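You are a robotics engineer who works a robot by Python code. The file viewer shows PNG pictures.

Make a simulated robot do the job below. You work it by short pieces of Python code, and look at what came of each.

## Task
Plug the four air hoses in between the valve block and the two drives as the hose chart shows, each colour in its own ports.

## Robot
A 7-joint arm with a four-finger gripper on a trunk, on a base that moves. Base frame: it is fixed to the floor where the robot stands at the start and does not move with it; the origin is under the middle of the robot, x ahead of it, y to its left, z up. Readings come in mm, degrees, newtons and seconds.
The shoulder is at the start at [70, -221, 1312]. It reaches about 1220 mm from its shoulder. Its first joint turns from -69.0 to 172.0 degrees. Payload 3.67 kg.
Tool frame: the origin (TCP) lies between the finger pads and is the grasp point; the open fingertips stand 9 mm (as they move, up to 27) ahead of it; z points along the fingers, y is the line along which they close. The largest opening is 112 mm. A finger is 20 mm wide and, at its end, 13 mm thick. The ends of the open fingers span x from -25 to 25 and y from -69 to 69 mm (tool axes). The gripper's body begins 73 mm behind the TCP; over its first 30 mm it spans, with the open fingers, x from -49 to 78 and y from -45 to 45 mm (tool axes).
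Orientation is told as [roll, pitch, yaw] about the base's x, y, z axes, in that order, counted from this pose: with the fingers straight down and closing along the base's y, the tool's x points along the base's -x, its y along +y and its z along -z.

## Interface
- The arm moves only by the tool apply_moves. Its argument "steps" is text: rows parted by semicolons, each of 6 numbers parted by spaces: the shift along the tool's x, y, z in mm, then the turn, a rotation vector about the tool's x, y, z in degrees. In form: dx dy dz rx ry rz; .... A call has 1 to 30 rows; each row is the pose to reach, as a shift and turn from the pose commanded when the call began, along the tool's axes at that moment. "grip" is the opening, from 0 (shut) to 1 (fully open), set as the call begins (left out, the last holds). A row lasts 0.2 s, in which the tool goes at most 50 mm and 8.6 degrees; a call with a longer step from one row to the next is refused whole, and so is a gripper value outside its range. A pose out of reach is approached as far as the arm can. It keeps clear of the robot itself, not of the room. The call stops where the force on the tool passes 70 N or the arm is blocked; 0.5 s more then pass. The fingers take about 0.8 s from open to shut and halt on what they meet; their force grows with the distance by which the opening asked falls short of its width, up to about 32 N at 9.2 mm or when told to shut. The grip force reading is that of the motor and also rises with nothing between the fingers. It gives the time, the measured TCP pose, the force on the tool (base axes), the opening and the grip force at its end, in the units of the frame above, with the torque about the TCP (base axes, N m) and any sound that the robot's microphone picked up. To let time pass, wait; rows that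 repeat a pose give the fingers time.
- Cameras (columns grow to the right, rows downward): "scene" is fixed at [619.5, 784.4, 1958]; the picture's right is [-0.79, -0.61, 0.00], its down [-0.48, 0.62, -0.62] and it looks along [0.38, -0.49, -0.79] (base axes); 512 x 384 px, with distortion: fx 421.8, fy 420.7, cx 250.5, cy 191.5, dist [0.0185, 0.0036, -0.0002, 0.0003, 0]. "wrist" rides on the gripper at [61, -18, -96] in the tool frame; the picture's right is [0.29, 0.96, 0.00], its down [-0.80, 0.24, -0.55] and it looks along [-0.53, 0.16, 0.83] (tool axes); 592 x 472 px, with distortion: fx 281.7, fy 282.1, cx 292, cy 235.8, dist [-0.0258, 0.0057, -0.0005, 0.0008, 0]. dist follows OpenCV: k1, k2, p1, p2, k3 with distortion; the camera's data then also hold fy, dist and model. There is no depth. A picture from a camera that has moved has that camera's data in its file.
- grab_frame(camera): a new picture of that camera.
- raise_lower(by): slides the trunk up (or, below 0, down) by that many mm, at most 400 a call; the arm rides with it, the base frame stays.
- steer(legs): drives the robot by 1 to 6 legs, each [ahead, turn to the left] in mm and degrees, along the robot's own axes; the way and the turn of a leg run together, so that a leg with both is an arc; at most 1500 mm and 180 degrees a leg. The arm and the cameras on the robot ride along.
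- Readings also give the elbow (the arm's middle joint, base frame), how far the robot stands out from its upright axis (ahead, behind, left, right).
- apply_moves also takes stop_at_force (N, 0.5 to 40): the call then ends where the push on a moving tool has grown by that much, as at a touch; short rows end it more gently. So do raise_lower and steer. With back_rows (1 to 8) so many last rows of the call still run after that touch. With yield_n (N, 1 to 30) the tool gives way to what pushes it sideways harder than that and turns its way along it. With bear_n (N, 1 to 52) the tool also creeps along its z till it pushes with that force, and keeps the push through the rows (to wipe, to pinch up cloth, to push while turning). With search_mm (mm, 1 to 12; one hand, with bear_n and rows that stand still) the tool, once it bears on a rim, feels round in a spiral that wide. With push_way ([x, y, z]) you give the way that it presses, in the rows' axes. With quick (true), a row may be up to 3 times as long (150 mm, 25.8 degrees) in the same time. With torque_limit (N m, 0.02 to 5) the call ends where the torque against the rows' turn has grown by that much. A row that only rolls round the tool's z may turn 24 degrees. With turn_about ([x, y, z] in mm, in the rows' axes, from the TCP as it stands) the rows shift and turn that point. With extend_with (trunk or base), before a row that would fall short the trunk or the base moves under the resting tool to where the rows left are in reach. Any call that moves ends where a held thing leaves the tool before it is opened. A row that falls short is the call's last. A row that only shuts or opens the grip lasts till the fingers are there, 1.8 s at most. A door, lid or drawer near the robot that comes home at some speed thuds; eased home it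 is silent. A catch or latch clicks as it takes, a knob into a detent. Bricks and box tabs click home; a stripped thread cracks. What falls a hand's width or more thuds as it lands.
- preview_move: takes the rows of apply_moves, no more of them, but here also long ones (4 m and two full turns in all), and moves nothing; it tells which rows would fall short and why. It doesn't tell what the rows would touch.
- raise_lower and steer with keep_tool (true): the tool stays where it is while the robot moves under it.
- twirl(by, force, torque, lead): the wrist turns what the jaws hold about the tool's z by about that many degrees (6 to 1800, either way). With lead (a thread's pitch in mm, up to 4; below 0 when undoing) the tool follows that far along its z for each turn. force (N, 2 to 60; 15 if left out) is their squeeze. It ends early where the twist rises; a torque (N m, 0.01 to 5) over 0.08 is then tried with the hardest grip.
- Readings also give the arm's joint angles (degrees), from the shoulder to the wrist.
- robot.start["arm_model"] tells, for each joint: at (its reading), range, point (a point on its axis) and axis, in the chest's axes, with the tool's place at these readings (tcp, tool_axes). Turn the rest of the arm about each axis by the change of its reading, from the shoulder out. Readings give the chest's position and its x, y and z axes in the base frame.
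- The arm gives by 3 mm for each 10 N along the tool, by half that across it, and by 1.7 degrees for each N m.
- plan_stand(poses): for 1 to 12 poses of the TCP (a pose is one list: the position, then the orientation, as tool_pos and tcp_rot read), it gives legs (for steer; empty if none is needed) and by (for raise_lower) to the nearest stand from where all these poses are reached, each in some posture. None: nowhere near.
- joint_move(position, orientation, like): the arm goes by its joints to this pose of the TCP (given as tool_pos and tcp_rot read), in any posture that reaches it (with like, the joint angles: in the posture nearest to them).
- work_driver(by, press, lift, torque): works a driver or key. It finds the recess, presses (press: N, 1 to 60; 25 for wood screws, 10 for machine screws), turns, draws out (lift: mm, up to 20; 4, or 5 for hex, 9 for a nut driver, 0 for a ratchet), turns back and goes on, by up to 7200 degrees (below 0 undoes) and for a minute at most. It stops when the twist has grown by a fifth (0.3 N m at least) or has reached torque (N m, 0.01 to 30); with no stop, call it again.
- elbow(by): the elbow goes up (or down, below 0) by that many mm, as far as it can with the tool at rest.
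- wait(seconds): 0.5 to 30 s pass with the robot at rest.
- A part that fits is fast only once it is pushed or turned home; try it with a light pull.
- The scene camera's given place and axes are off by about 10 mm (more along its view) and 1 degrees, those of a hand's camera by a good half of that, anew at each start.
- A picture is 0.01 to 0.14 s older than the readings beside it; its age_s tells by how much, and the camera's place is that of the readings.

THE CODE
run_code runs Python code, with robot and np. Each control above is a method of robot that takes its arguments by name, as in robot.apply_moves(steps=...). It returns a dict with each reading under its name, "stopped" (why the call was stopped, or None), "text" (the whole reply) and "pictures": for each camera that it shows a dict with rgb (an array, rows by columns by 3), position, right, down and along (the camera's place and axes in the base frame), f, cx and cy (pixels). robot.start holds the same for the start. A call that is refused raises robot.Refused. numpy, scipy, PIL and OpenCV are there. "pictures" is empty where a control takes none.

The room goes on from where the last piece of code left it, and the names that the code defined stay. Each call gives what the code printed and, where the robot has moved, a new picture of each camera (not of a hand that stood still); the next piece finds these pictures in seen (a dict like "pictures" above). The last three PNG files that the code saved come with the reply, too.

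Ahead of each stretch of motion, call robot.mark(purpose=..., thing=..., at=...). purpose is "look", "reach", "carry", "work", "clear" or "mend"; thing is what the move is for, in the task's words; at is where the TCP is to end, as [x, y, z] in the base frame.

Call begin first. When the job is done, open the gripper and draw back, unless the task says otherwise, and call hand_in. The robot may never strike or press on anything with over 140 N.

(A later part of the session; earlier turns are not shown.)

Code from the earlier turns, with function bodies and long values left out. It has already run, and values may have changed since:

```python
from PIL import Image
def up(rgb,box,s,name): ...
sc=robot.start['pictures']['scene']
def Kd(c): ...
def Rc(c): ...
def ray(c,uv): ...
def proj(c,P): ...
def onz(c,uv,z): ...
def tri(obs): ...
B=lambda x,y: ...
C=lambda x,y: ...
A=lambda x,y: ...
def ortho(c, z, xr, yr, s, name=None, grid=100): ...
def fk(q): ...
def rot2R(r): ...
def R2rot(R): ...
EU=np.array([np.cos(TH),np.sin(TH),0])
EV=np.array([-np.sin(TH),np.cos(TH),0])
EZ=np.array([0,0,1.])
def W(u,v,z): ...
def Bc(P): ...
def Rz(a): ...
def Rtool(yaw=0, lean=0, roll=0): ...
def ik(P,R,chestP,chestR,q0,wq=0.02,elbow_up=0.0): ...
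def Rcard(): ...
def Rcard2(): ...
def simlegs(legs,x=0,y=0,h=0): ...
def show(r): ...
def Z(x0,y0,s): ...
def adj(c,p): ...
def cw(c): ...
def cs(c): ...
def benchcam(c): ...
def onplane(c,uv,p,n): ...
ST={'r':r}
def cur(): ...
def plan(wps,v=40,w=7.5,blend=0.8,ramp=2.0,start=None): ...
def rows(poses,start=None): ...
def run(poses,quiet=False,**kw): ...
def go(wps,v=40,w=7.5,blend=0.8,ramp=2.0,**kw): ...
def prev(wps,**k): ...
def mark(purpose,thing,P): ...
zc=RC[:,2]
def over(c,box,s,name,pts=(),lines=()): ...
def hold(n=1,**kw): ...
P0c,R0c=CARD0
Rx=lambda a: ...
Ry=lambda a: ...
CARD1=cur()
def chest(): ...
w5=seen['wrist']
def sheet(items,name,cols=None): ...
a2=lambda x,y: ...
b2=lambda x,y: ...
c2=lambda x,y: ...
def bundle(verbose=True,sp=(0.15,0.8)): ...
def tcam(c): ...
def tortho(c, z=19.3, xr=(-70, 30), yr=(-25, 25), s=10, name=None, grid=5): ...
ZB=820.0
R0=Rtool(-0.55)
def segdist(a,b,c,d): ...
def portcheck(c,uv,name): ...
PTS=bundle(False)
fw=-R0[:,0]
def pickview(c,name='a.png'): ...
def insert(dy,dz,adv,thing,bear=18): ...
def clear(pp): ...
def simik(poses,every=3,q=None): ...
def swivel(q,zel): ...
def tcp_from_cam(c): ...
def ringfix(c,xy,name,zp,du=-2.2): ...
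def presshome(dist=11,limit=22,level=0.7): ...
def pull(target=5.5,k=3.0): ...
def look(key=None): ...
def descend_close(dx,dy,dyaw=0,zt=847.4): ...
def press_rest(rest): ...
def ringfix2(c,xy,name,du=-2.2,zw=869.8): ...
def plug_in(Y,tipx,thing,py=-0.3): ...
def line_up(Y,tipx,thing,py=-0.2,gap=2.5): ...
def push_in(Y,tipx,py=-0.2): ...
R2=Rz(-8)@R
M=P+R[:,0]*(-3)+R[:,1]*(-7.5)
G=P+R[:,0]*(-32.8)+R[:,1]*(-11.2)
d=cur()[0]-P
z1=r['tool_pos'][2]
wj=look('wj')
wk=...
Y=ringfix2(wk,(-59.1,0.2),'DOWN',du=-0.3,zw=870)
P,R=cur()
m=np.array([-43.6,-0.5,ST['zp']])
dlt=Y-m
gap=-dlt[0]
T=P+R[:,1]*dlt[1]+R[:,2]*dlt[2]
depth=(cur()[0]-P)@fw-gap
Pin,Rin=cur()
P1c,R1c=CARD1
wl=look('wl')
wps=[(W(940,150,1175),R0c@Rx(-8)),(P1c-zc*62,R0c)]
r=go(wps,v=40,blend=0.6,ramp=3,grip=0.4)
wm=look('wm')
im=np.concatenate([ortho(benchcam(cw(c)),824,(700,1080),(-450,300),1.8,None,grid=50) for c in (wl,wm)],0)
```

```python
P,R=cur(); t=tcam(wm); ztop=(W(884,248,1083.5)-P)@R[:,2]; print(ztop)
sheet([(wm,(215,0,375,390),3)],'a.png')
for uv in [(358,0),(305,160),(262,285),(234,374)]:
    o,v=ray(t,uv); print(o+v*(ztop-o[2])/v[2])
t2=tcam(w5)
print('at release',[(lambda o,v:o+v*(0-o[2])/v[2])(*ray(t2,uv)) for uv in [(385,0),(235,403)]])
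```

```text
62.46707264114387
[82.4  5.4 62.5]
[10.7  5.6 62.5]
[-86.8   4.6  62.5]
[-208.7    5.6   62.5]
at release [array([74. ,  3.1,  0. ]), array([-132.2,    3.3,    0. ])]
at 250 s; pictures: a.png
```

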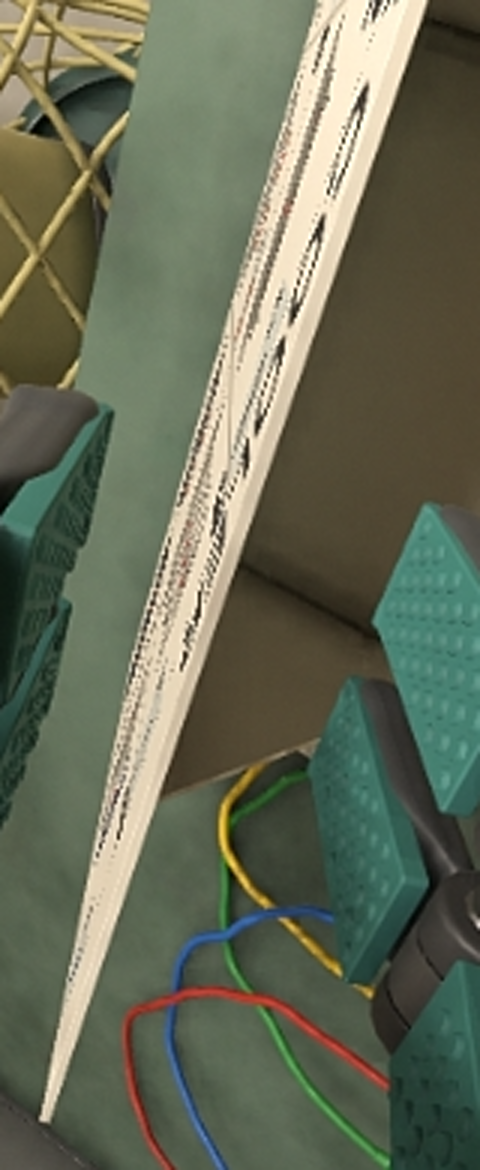

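```python
P,R=cur(); G=P+R[:,1]*3.2+R[:,2]*64
r=go([(G-zc*28,R0c),(G,R0c)],v=22,grip=0.3)
r=hold(1,grip=0.0)
CARD2=cur(); F0=np.array(r['ft_force'])
if 1.5<r['width']<5:
    P,R=cur()
    mark('carry','card stand, back to its place',P+W(30,-205,0))
    r=go([(P+W(-6,-20,0.8),R),(P+W(-6,-100,0.8),R)],v=11,blend=0.6,ramp=2)
    wn=look('wn'); Image.fromarray(wn['rgb']).resize((1184,944),Image.BICUBIC).save('a.png')
    s=robot.grab_frame(camera='scene')['pictures']['scene']; up(s['rgb'],(230,80,440,320),5,'b.png')
```

```text
stop: None | t 251.2 | B [ 884.8  249.9 1083.9] rot [-29.9, -0.3, -98.2] | F [ 0.  -0.1 -0.3] M [0.01, 0.03, 0.03] | w 33.0 gf 0.0 | q [113.  31.  48. 108. 135.  65. -22.] elbow [ 917.  -153.5 1535.1] {}
stop: None | t 252.0 | B [ 885.2  249.8 1083.8] rot [-29.9, -0.3, -98.2] | F [-1.3 -0.5  0.4] M [-0.05, -0.01, -0.03] | w 3.4 gf 28.8 | q [113.  31.  48. 108. 135.  65. -22.] elbow [ 917.  -153.5 1535.1] {}
stop: None | t 254.8 | B [ 878.4  150.  1085.3] rot [-29.8, -0.3, -98.0] | F [ 0.3  1.6 -3.8] M [0.25, -0.11, -0.06] | w 3.4 gf 29.1 | q [117.  41.  43. 115. 131.  66. -25.] elbow [ 885.9 -239.6 1538.6] {}
reading [ 878.4  150.  1085.3] camera [ 880.1  151.2 1085.9]
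at 255 s; pictures: scene, wrist, a.png, b.png
```

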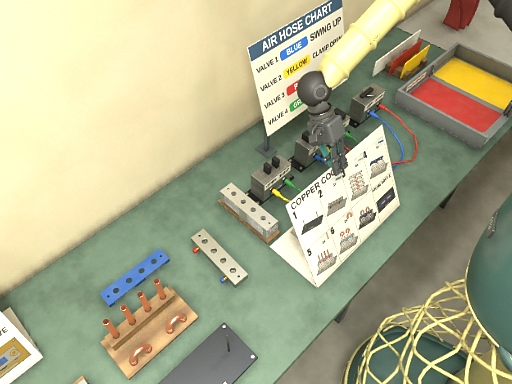

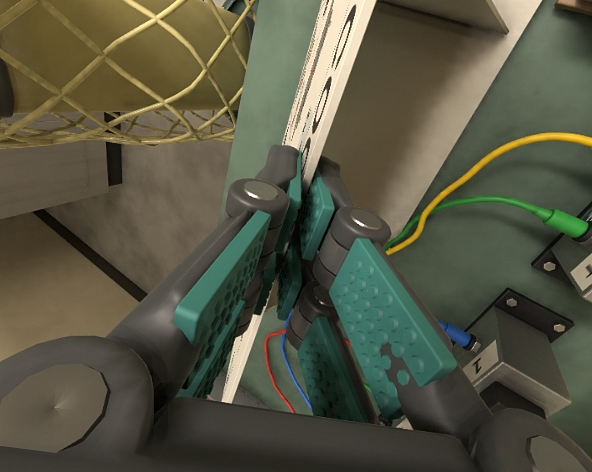

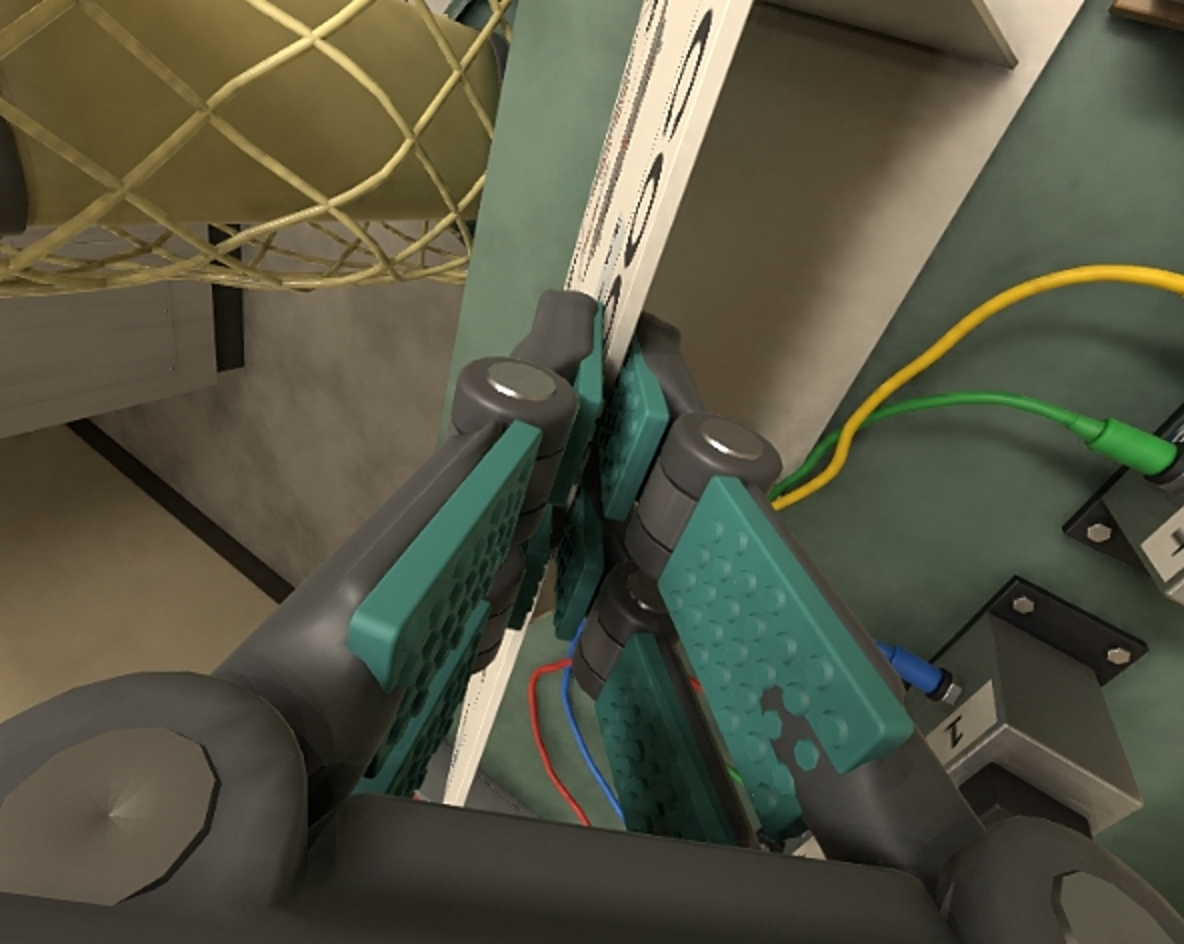

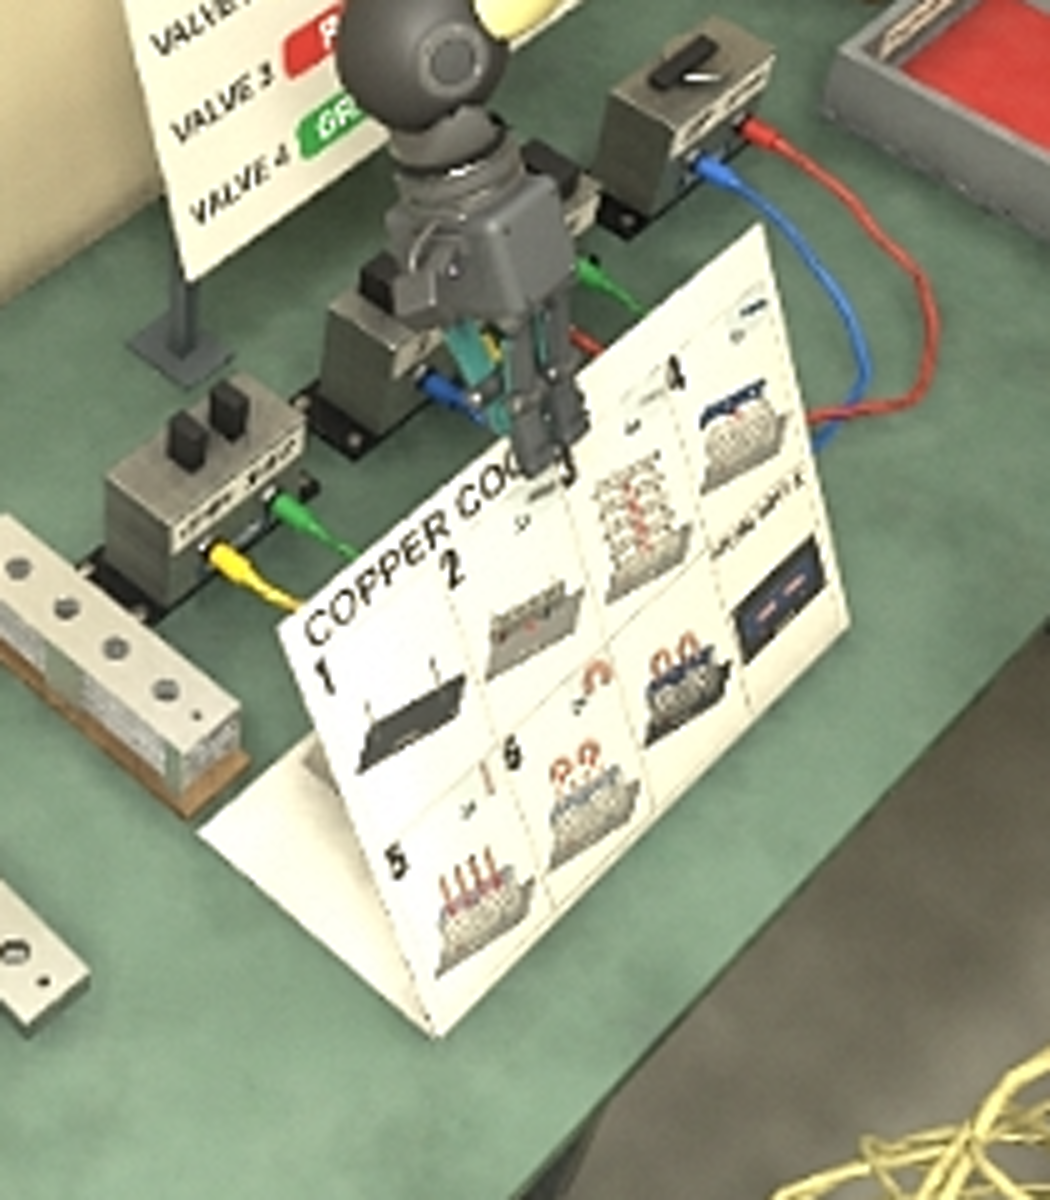

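```python
P,R=cur()
tgt=W(914,43,Bc(P)[2]-0.8)
mark('carry','card stand, back to its place',tgt)
r=go([(W(879,72,Bc(P)[2]-0.8),R),(tgt,R)],v=6,blend=1.0,ramp=1.5,stop_at_force=5)
wo=look('wo'); Image.fromarray(wo['rgb']).resize((1184,944),Image.BICUBIC).save('a.png')
s=robot.grab_frame(camera='scene')['pictures']['scene']; up(s['rgb'],(230,70,440,290),5,'b.png')
```

```text
stop: stopped in row 19: the force on the tool changed by as much as was asked; the commanded pose now lies on the row's line, as far along as the tool got | t 259.5 | B [ 888.9   63.3 1085.3] rot [-30.0, -0.5, -98.1] | F [-0.7  2.5 -1.3] M [0.22, -0.01, -0.09] | w 3.4 gf 29.0 | q [120.  49.  39. 116. 127.  70. -30.] elbow [ 848.5 -313.5 1532.9] {}
time: 259.5
tool_pos: [889.4, -56.4, 1085.3]
tcp_rot: [-30.0, -0.5, -98.1]
ft_force: [-0.4, 2.6, -1.3]
moment: [0.22, -0.01, -0.09]
width: 3.4
grip_force: 29.0
joint angles: [120.0, 49.4, 38.7, 116.4, 127.1, 70.0, -30.1]
elbow: [798.8, -424.4, 1532.9]
joints allow a turn about the tool's z of: [230.0, -150.0]
trunk travel left (down, up): [-827.0, 13.0]
robot x, y, heading: [316.8, 104.3, 9.3]
stands out: [718.0, 280.0, 300.0, 700.0]
chest position: [315.9, 104.0, 1379.3]
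chest axes: [[0.9872, 0.1597, -0.0002], [-0.1597, 0.9872, 0.0001], [0.0002, 0.0, 1.0]]
stopped in row 19: the force on the tool changed by as much as was asked; the commanded pose now lies on the row's line, as far along as the tool got
reading [ 888.9   63.3 1085.3] camera [ 889.8   63.9 1085.3]
at 260 s; pictures: scene, wrist, a.png, b.png
```

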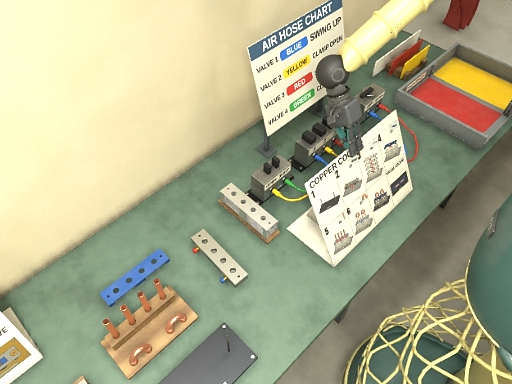

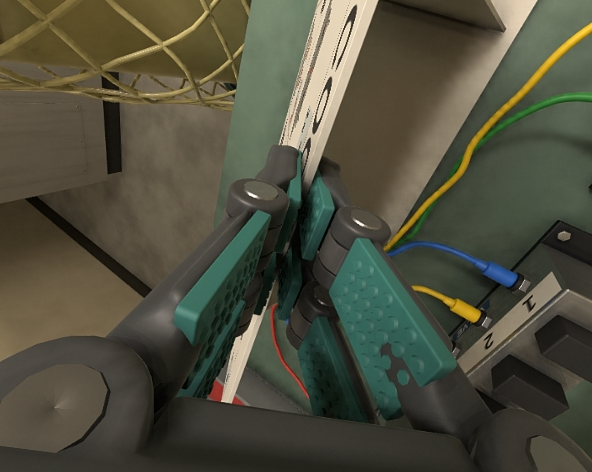

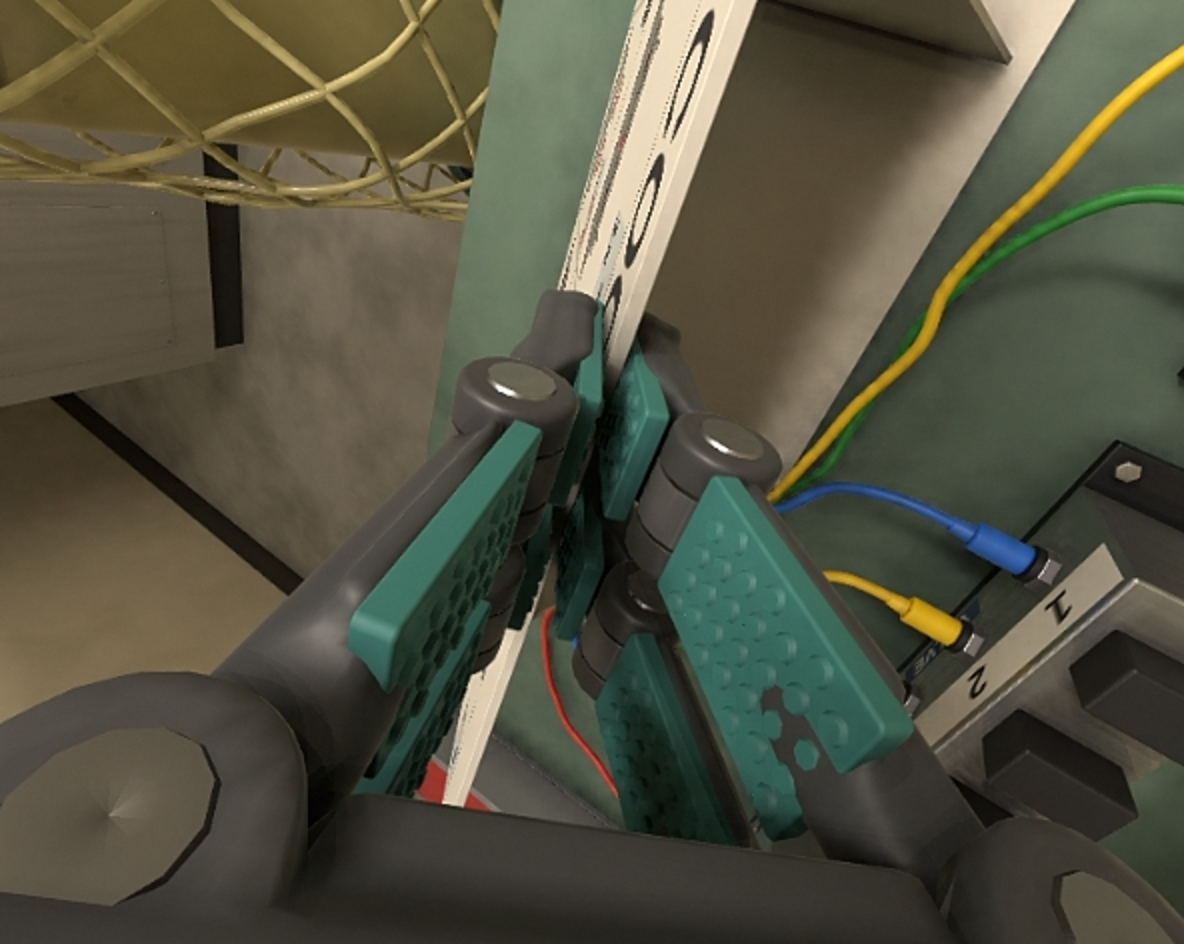

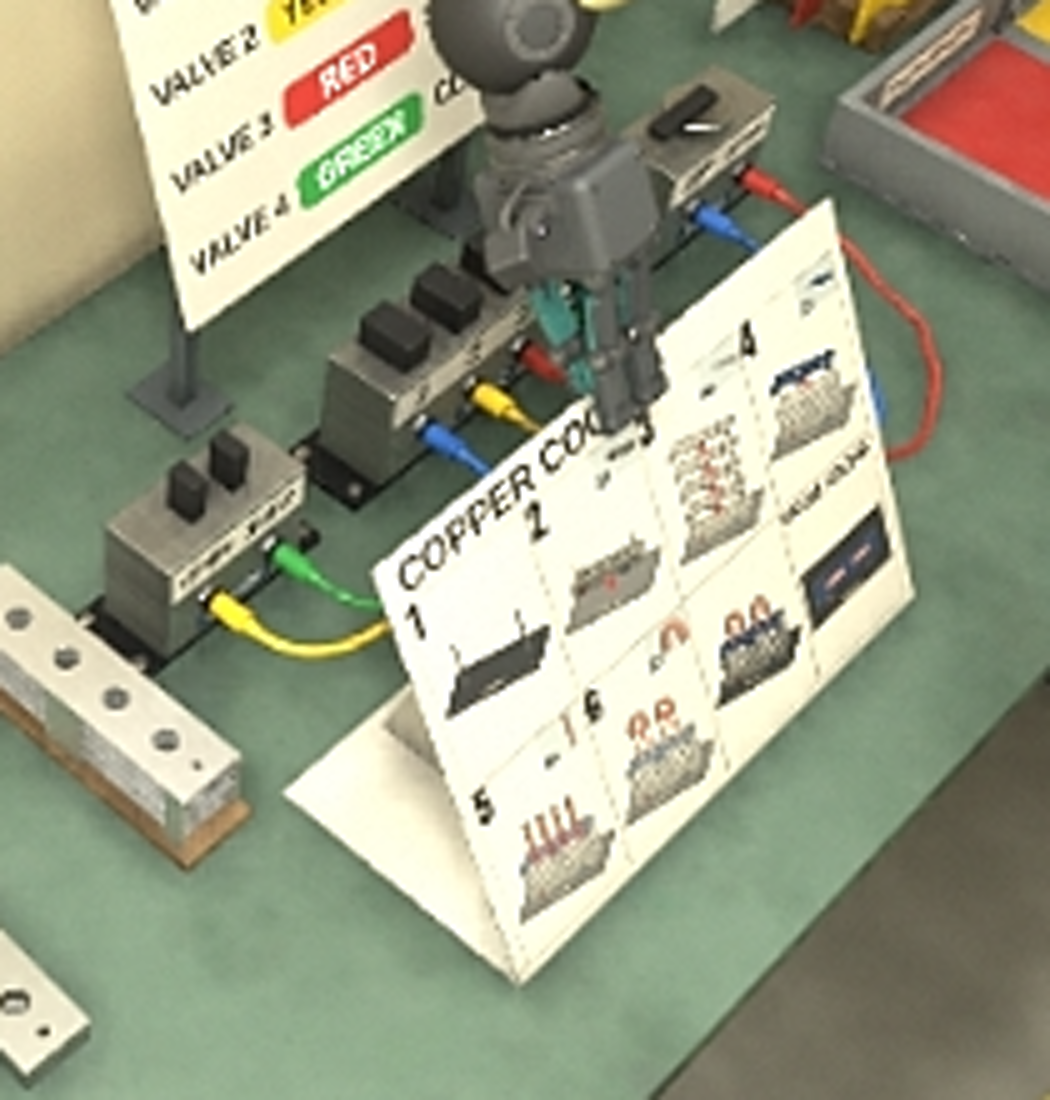

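```python
P,R=cur()
tgt=P+W(30,0,0.3)
mark('carry','card stand, back to its place',tgt)
r=go([(tgt,R)],v=3.5,ramp=1.5,stop_at_force=6)
wp=look('wp'); Image.fromarray(wp['rgb']).resize((1184,944),Image.BICUBIC).save('a.png')
s=robot.grab_frame(camera='scene')['pictures']['scene']; up(s['rgb'],(230,70,440,290),5,'b.png')
S=cs(s)
```

```text
stop: None | t 262.0 | B [ 920.2   62.5 1085.7] rot [-30.6, -0.7, -98.6] | F [-2.5  1.6  1.6] M [0.09, 0.39, -0.33] | w 3.4 gf 29.1 | q [119.  48.  39. 112. 129.  72. -33.] elbow [ 853.  -309.1 1527.4] {}
reading [ 920.2   62.5 1085.7] camera [ 920.5   62.6 1085.7]
at 262 s; pictures: scene, wrist, a.png, b.png
```

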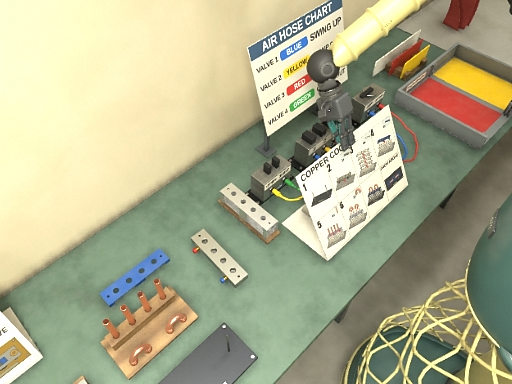

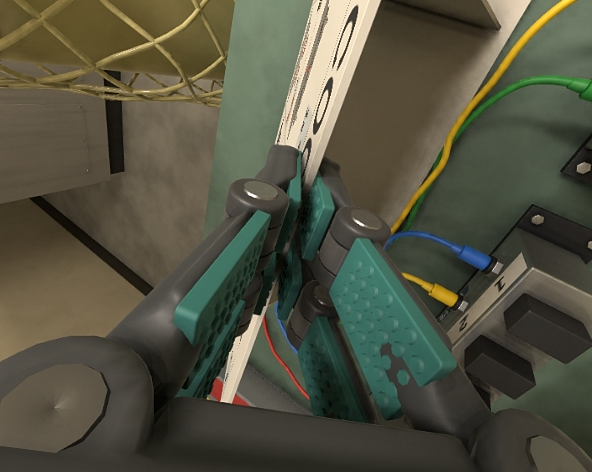

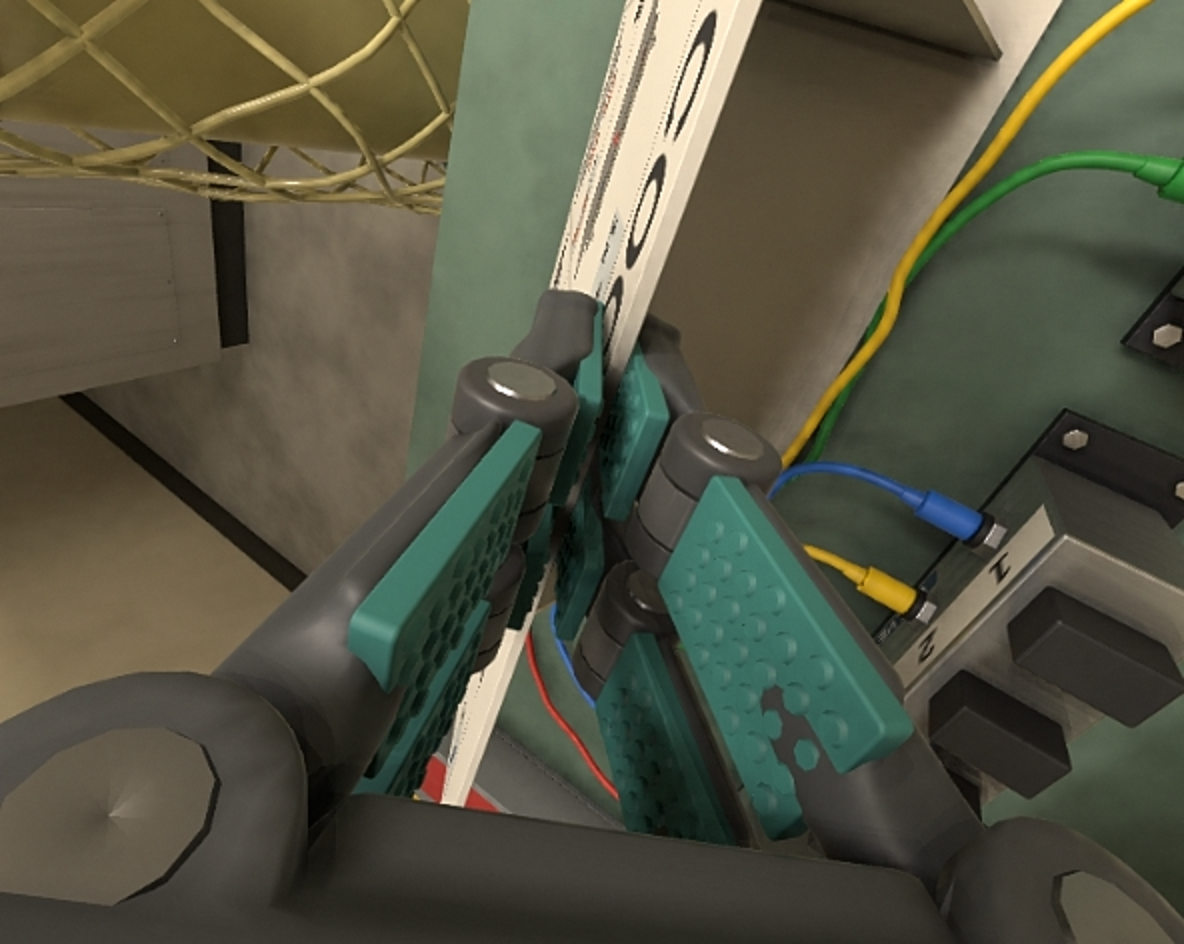

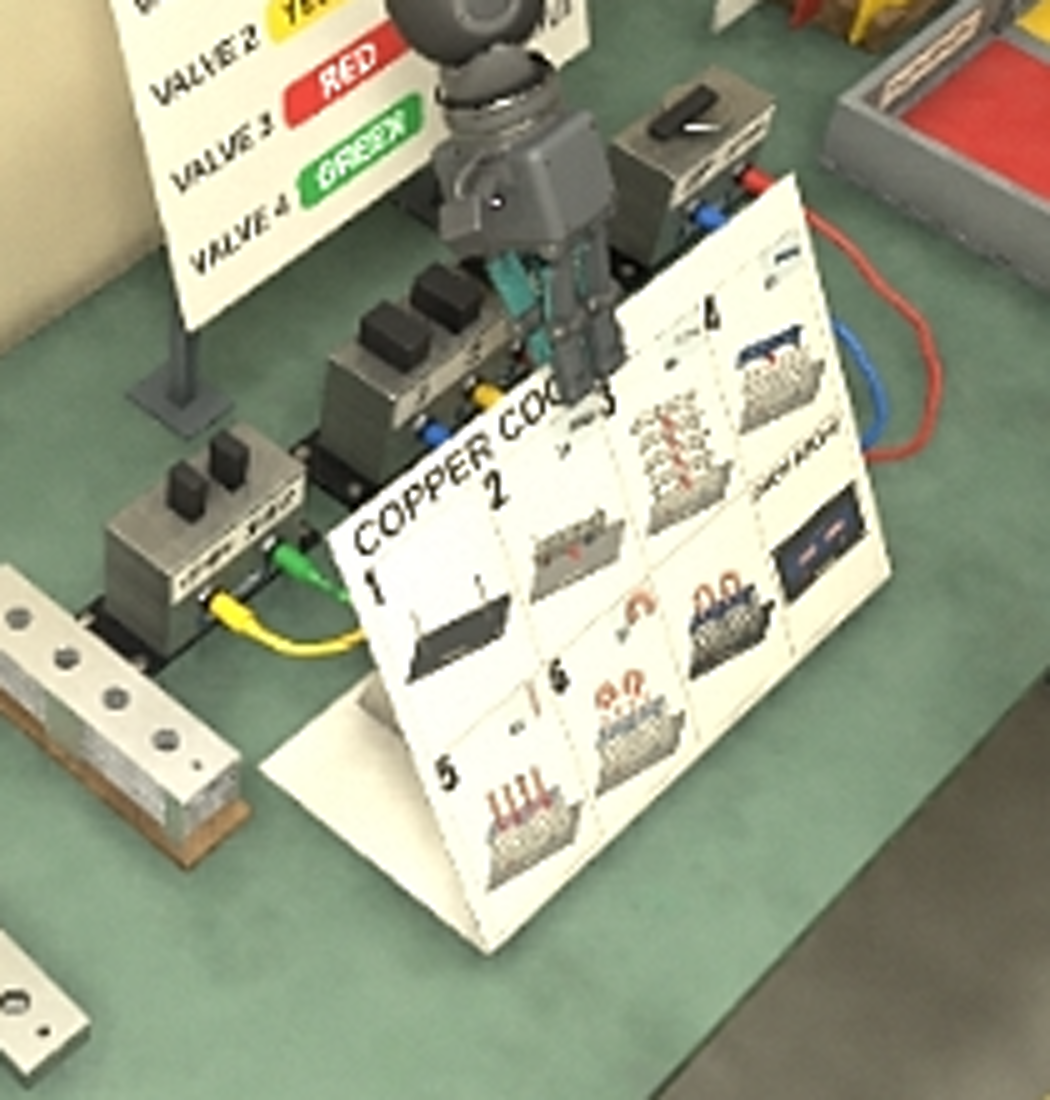

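```python
Bs=Z(230,70,5)
for nm,a,b,z in (('FL',A(975,755),Bs(489,955),821),('FR',A(1207,533),Bs(891,573),821),('RL',A(838,649),Bs(259,767),821),('TL',A(888,510),Bs(329,537),1083),('TR',A(1153,297),Bs(793,174),1083)):
    d=Bc(onz(cs(sc),b,z))-Bc(onz(cs(sc),a,z)); print(nm,d,np.linalg.norm(d).round(1))
```

```text
FL [-25.9  19.1   0. ] 32.2
FR [-30.9  12.2   0. ] 33.2
RL [-23.9  14.5   0. ] 28.0
TL [-16.6  20.    0. ] 26.0
TR [-24.5  13.3   0. ] 27.9
at 262 s; pictures: none, as the robot has not moved
```

```python
P,R=cur()
endP=W(975,-215,1190)
mark('clear','card stand',endP)
r=run([(P-EU*2,R)]*3,grip=0.4)
wq=look('wq'); Image.fromarray(wq['rgb']).resize((1184,944),Image.BICUBIC).save('c.png')
P,R=cur()
r=go([(P-zc*65,R),(W(965,-60,1190),Rtool(-110,0,12)),(endP,Rtool(-150))],v=36,blend=0.6,ramp=2.5,grip=0.55)
ws=look('ws'); Image.fromarray(ws['rgb']).resize((1480,1180),Image.BICUBIC).save('a.png')
s=robot.grab_frame(camera='scene')['pictures']['scene']; up(s['rgb'],(230,70,440,290),5,'b.png')
```

```text
stop: None | t 262.7 | B [ 918.1   62.3 1084.9] rot [-30.0, -0.1, -98.3] | F [-0.7 -0.5  1.1] M [-0.04, 0.04, -0.02] | w 45.2 gf 0.6 | q [119.  49.  39. 112. 128.  72. -33.] elbow [ 852.4 -311.5 1527.4] {}
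reading [ 918.1   62.3 1084.9] camera [ 917.7   62.2 1086.4]
stop: None | t 266.6 | B [ 974.8 -210.5 1191.8] rot [0.2, 0.0, -157.3] | F [ 0.4 -0.  -0.1] M [0.02, -0.02, -0.01] | w 61.3 gf 0.0 | q [150.  89.  33. 119.  92.  93.  16.] elbow [ 618.8 -530.1 1391.6] {}
reading [ 974.8 -210.5 1191.8] camera [ 976.2 -210.  1193.8]
at 267 s; pictures: scene, wrist, c.png, a.png, b.png
```

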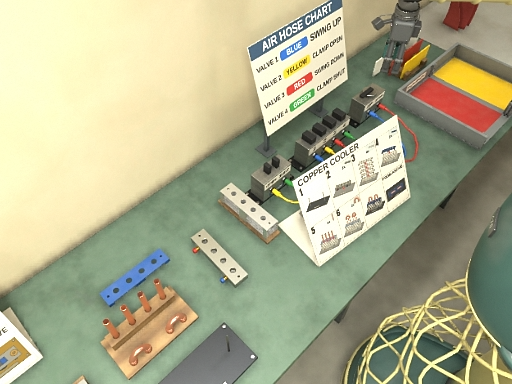

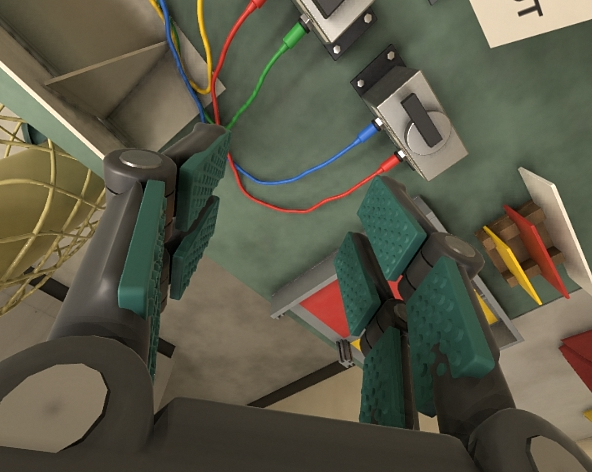

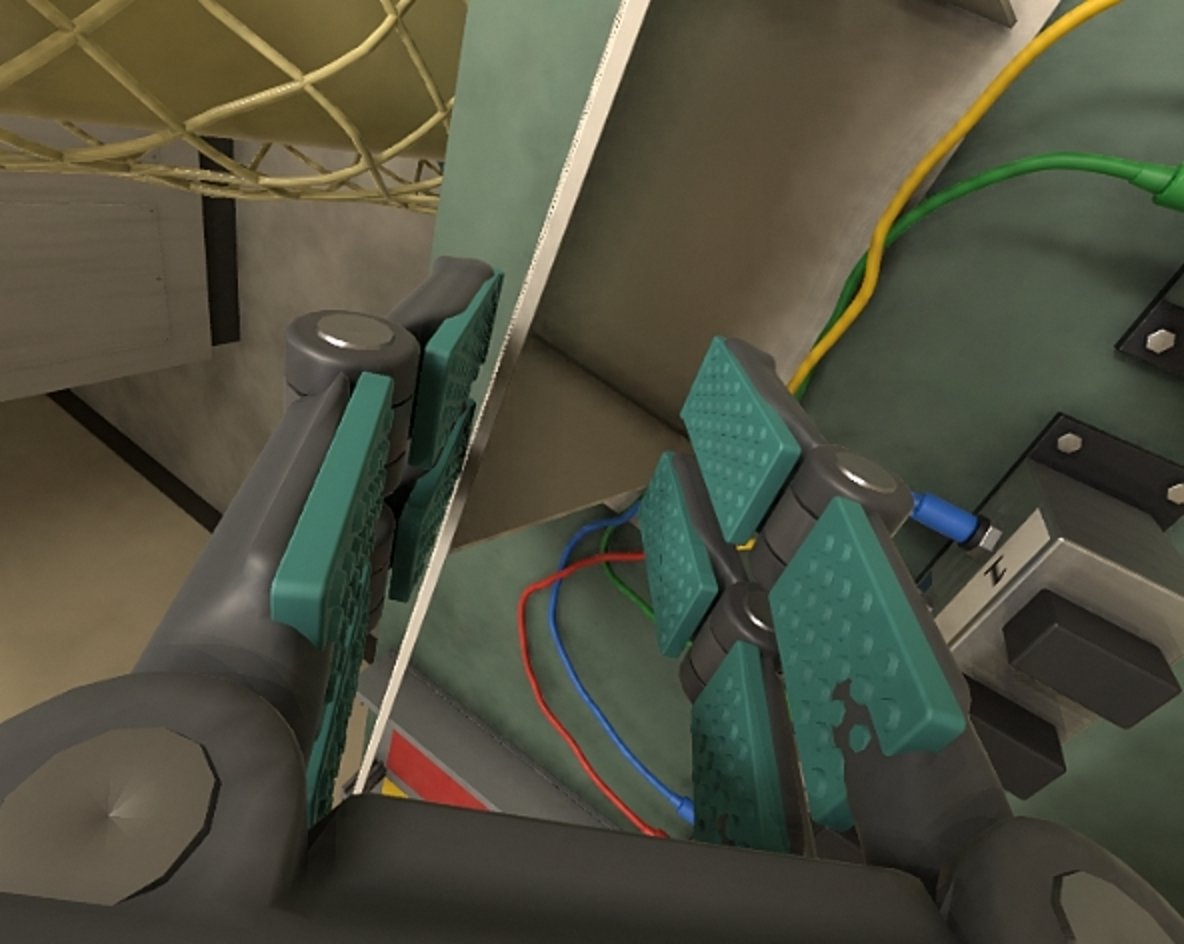

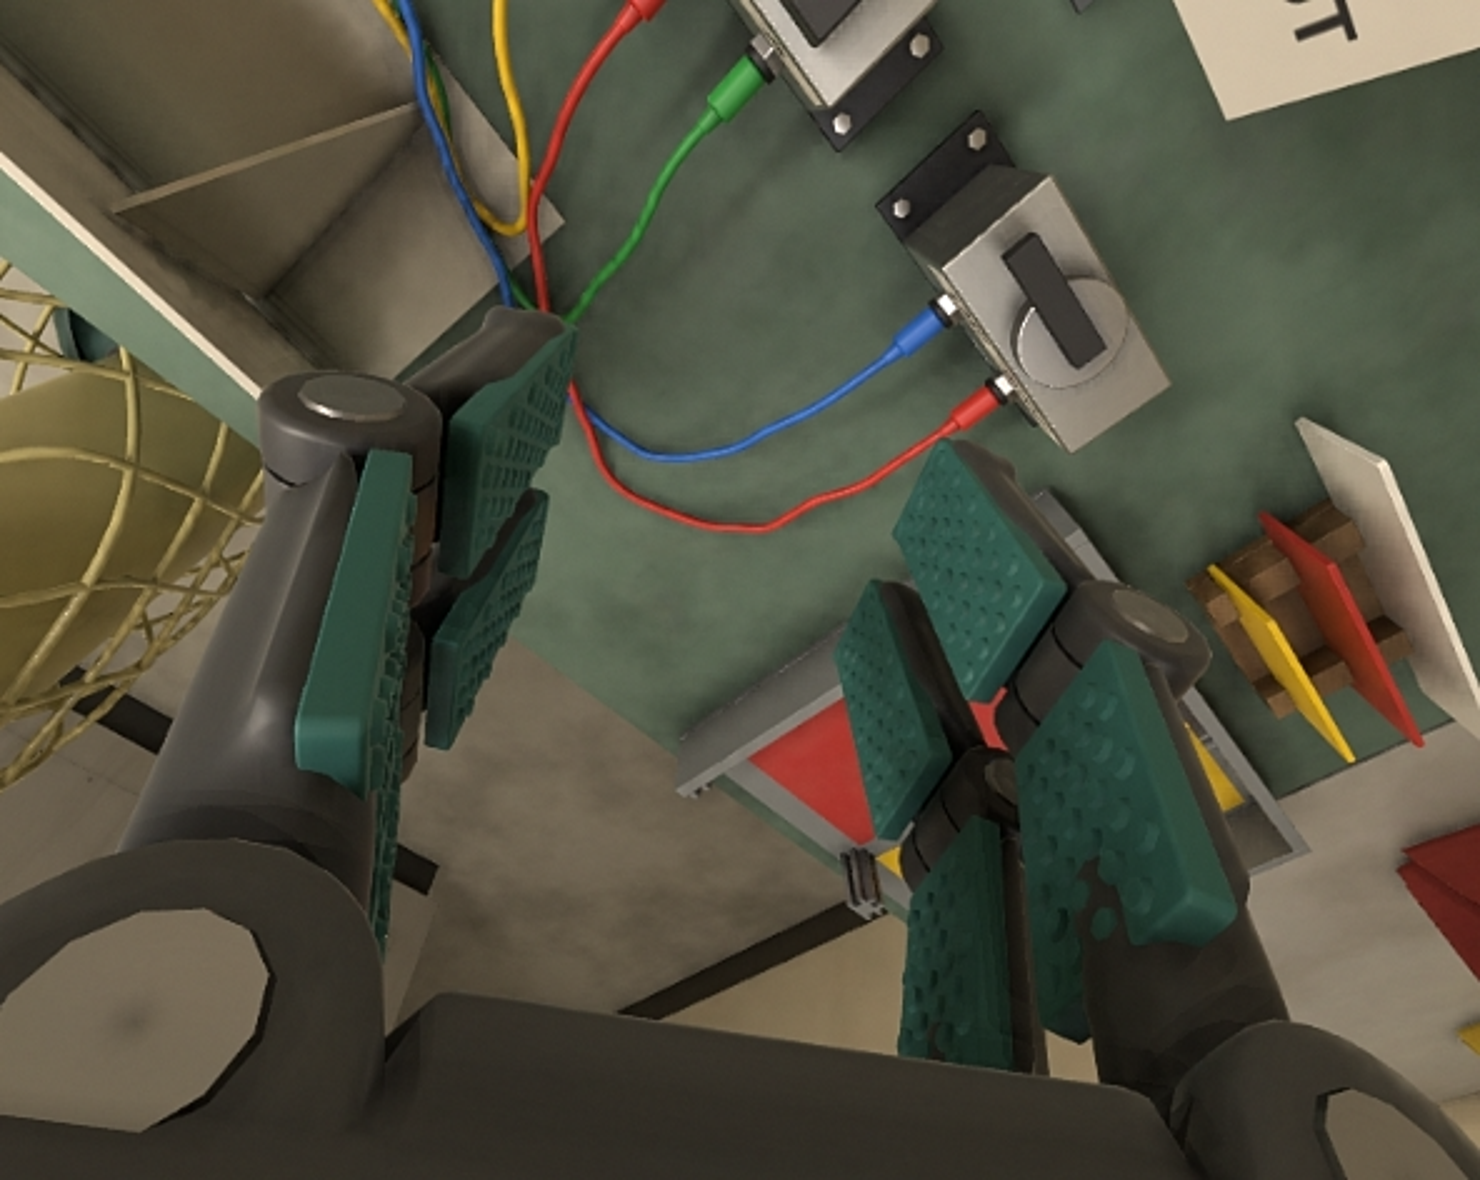

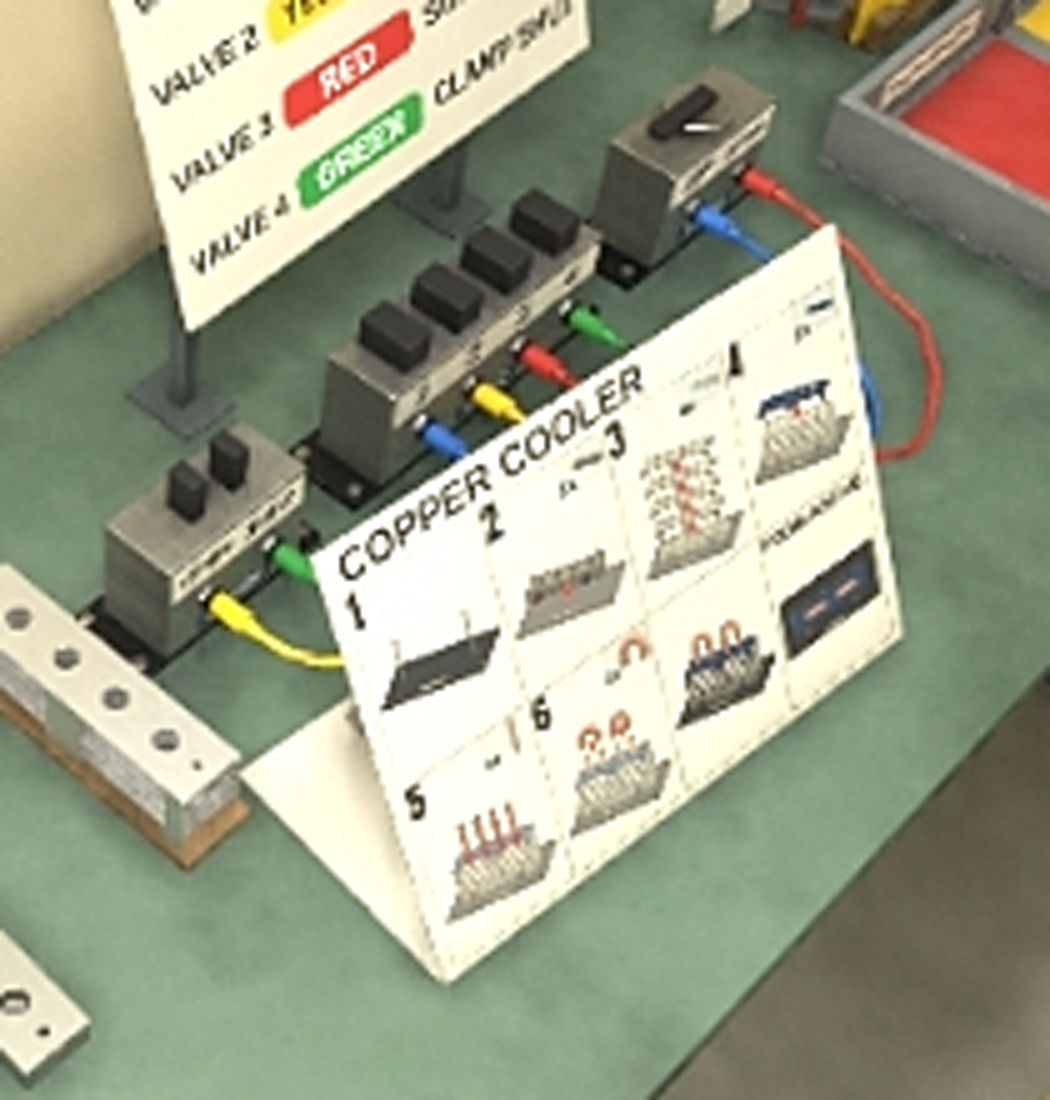

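```python
def cardcheck(now):
    org=dict(FL=(A(975,755),821),FR=(A(1207,533),821),RL=(A(838,649),821),TL=(A(888,510),1083),TR=(A(1153,297),1083))
    for nm,b in now.items():
        a,z=org[nm]; p=Bc(onz(cs(sc),Bs(*b),z)); d=p-Bc(onz(cs(sc),a,z)); print(nm,p,d,np.linalg.norm(d).round(1))
cardcheck(dict(FL=(447,987),FR=(902,637),RL=(241,776),TL=(311,555),TR=(833,225)))
s=robot.grab_frame(camera='scene')['pictures']['scene']; up(s['rgb'],(230,70,440,290),5,'b.png')
wt=robot.grab_frame(camera='wrist')['pictures']['wrist']
up(wt['rgb'],(0,0,320,220),4.5,'c.png')
ortho(benchcam(cw(wt)),822,(700,1080),(-420,50),3,'a.png',grid=50);
```

```text
FL [772.1 303.2 821. ] [-21.5  53.7   0. ] 57.8
FR [ 721.4 -114.7  821. ] [-66.1  54.3   0. ] 85.5
RL [961.4 280.  821. ] [-20.3  27.8   0. ] 34.4
TL [ 926.4  281.2 1083. ] [-17.9  36.2   0. ] 40.4
TR [ 871.8 -133.8 1083. ] [-67.9  35.2   0. ] 76.4
at 267 s; pictures: b.png, c.png, a.png
```

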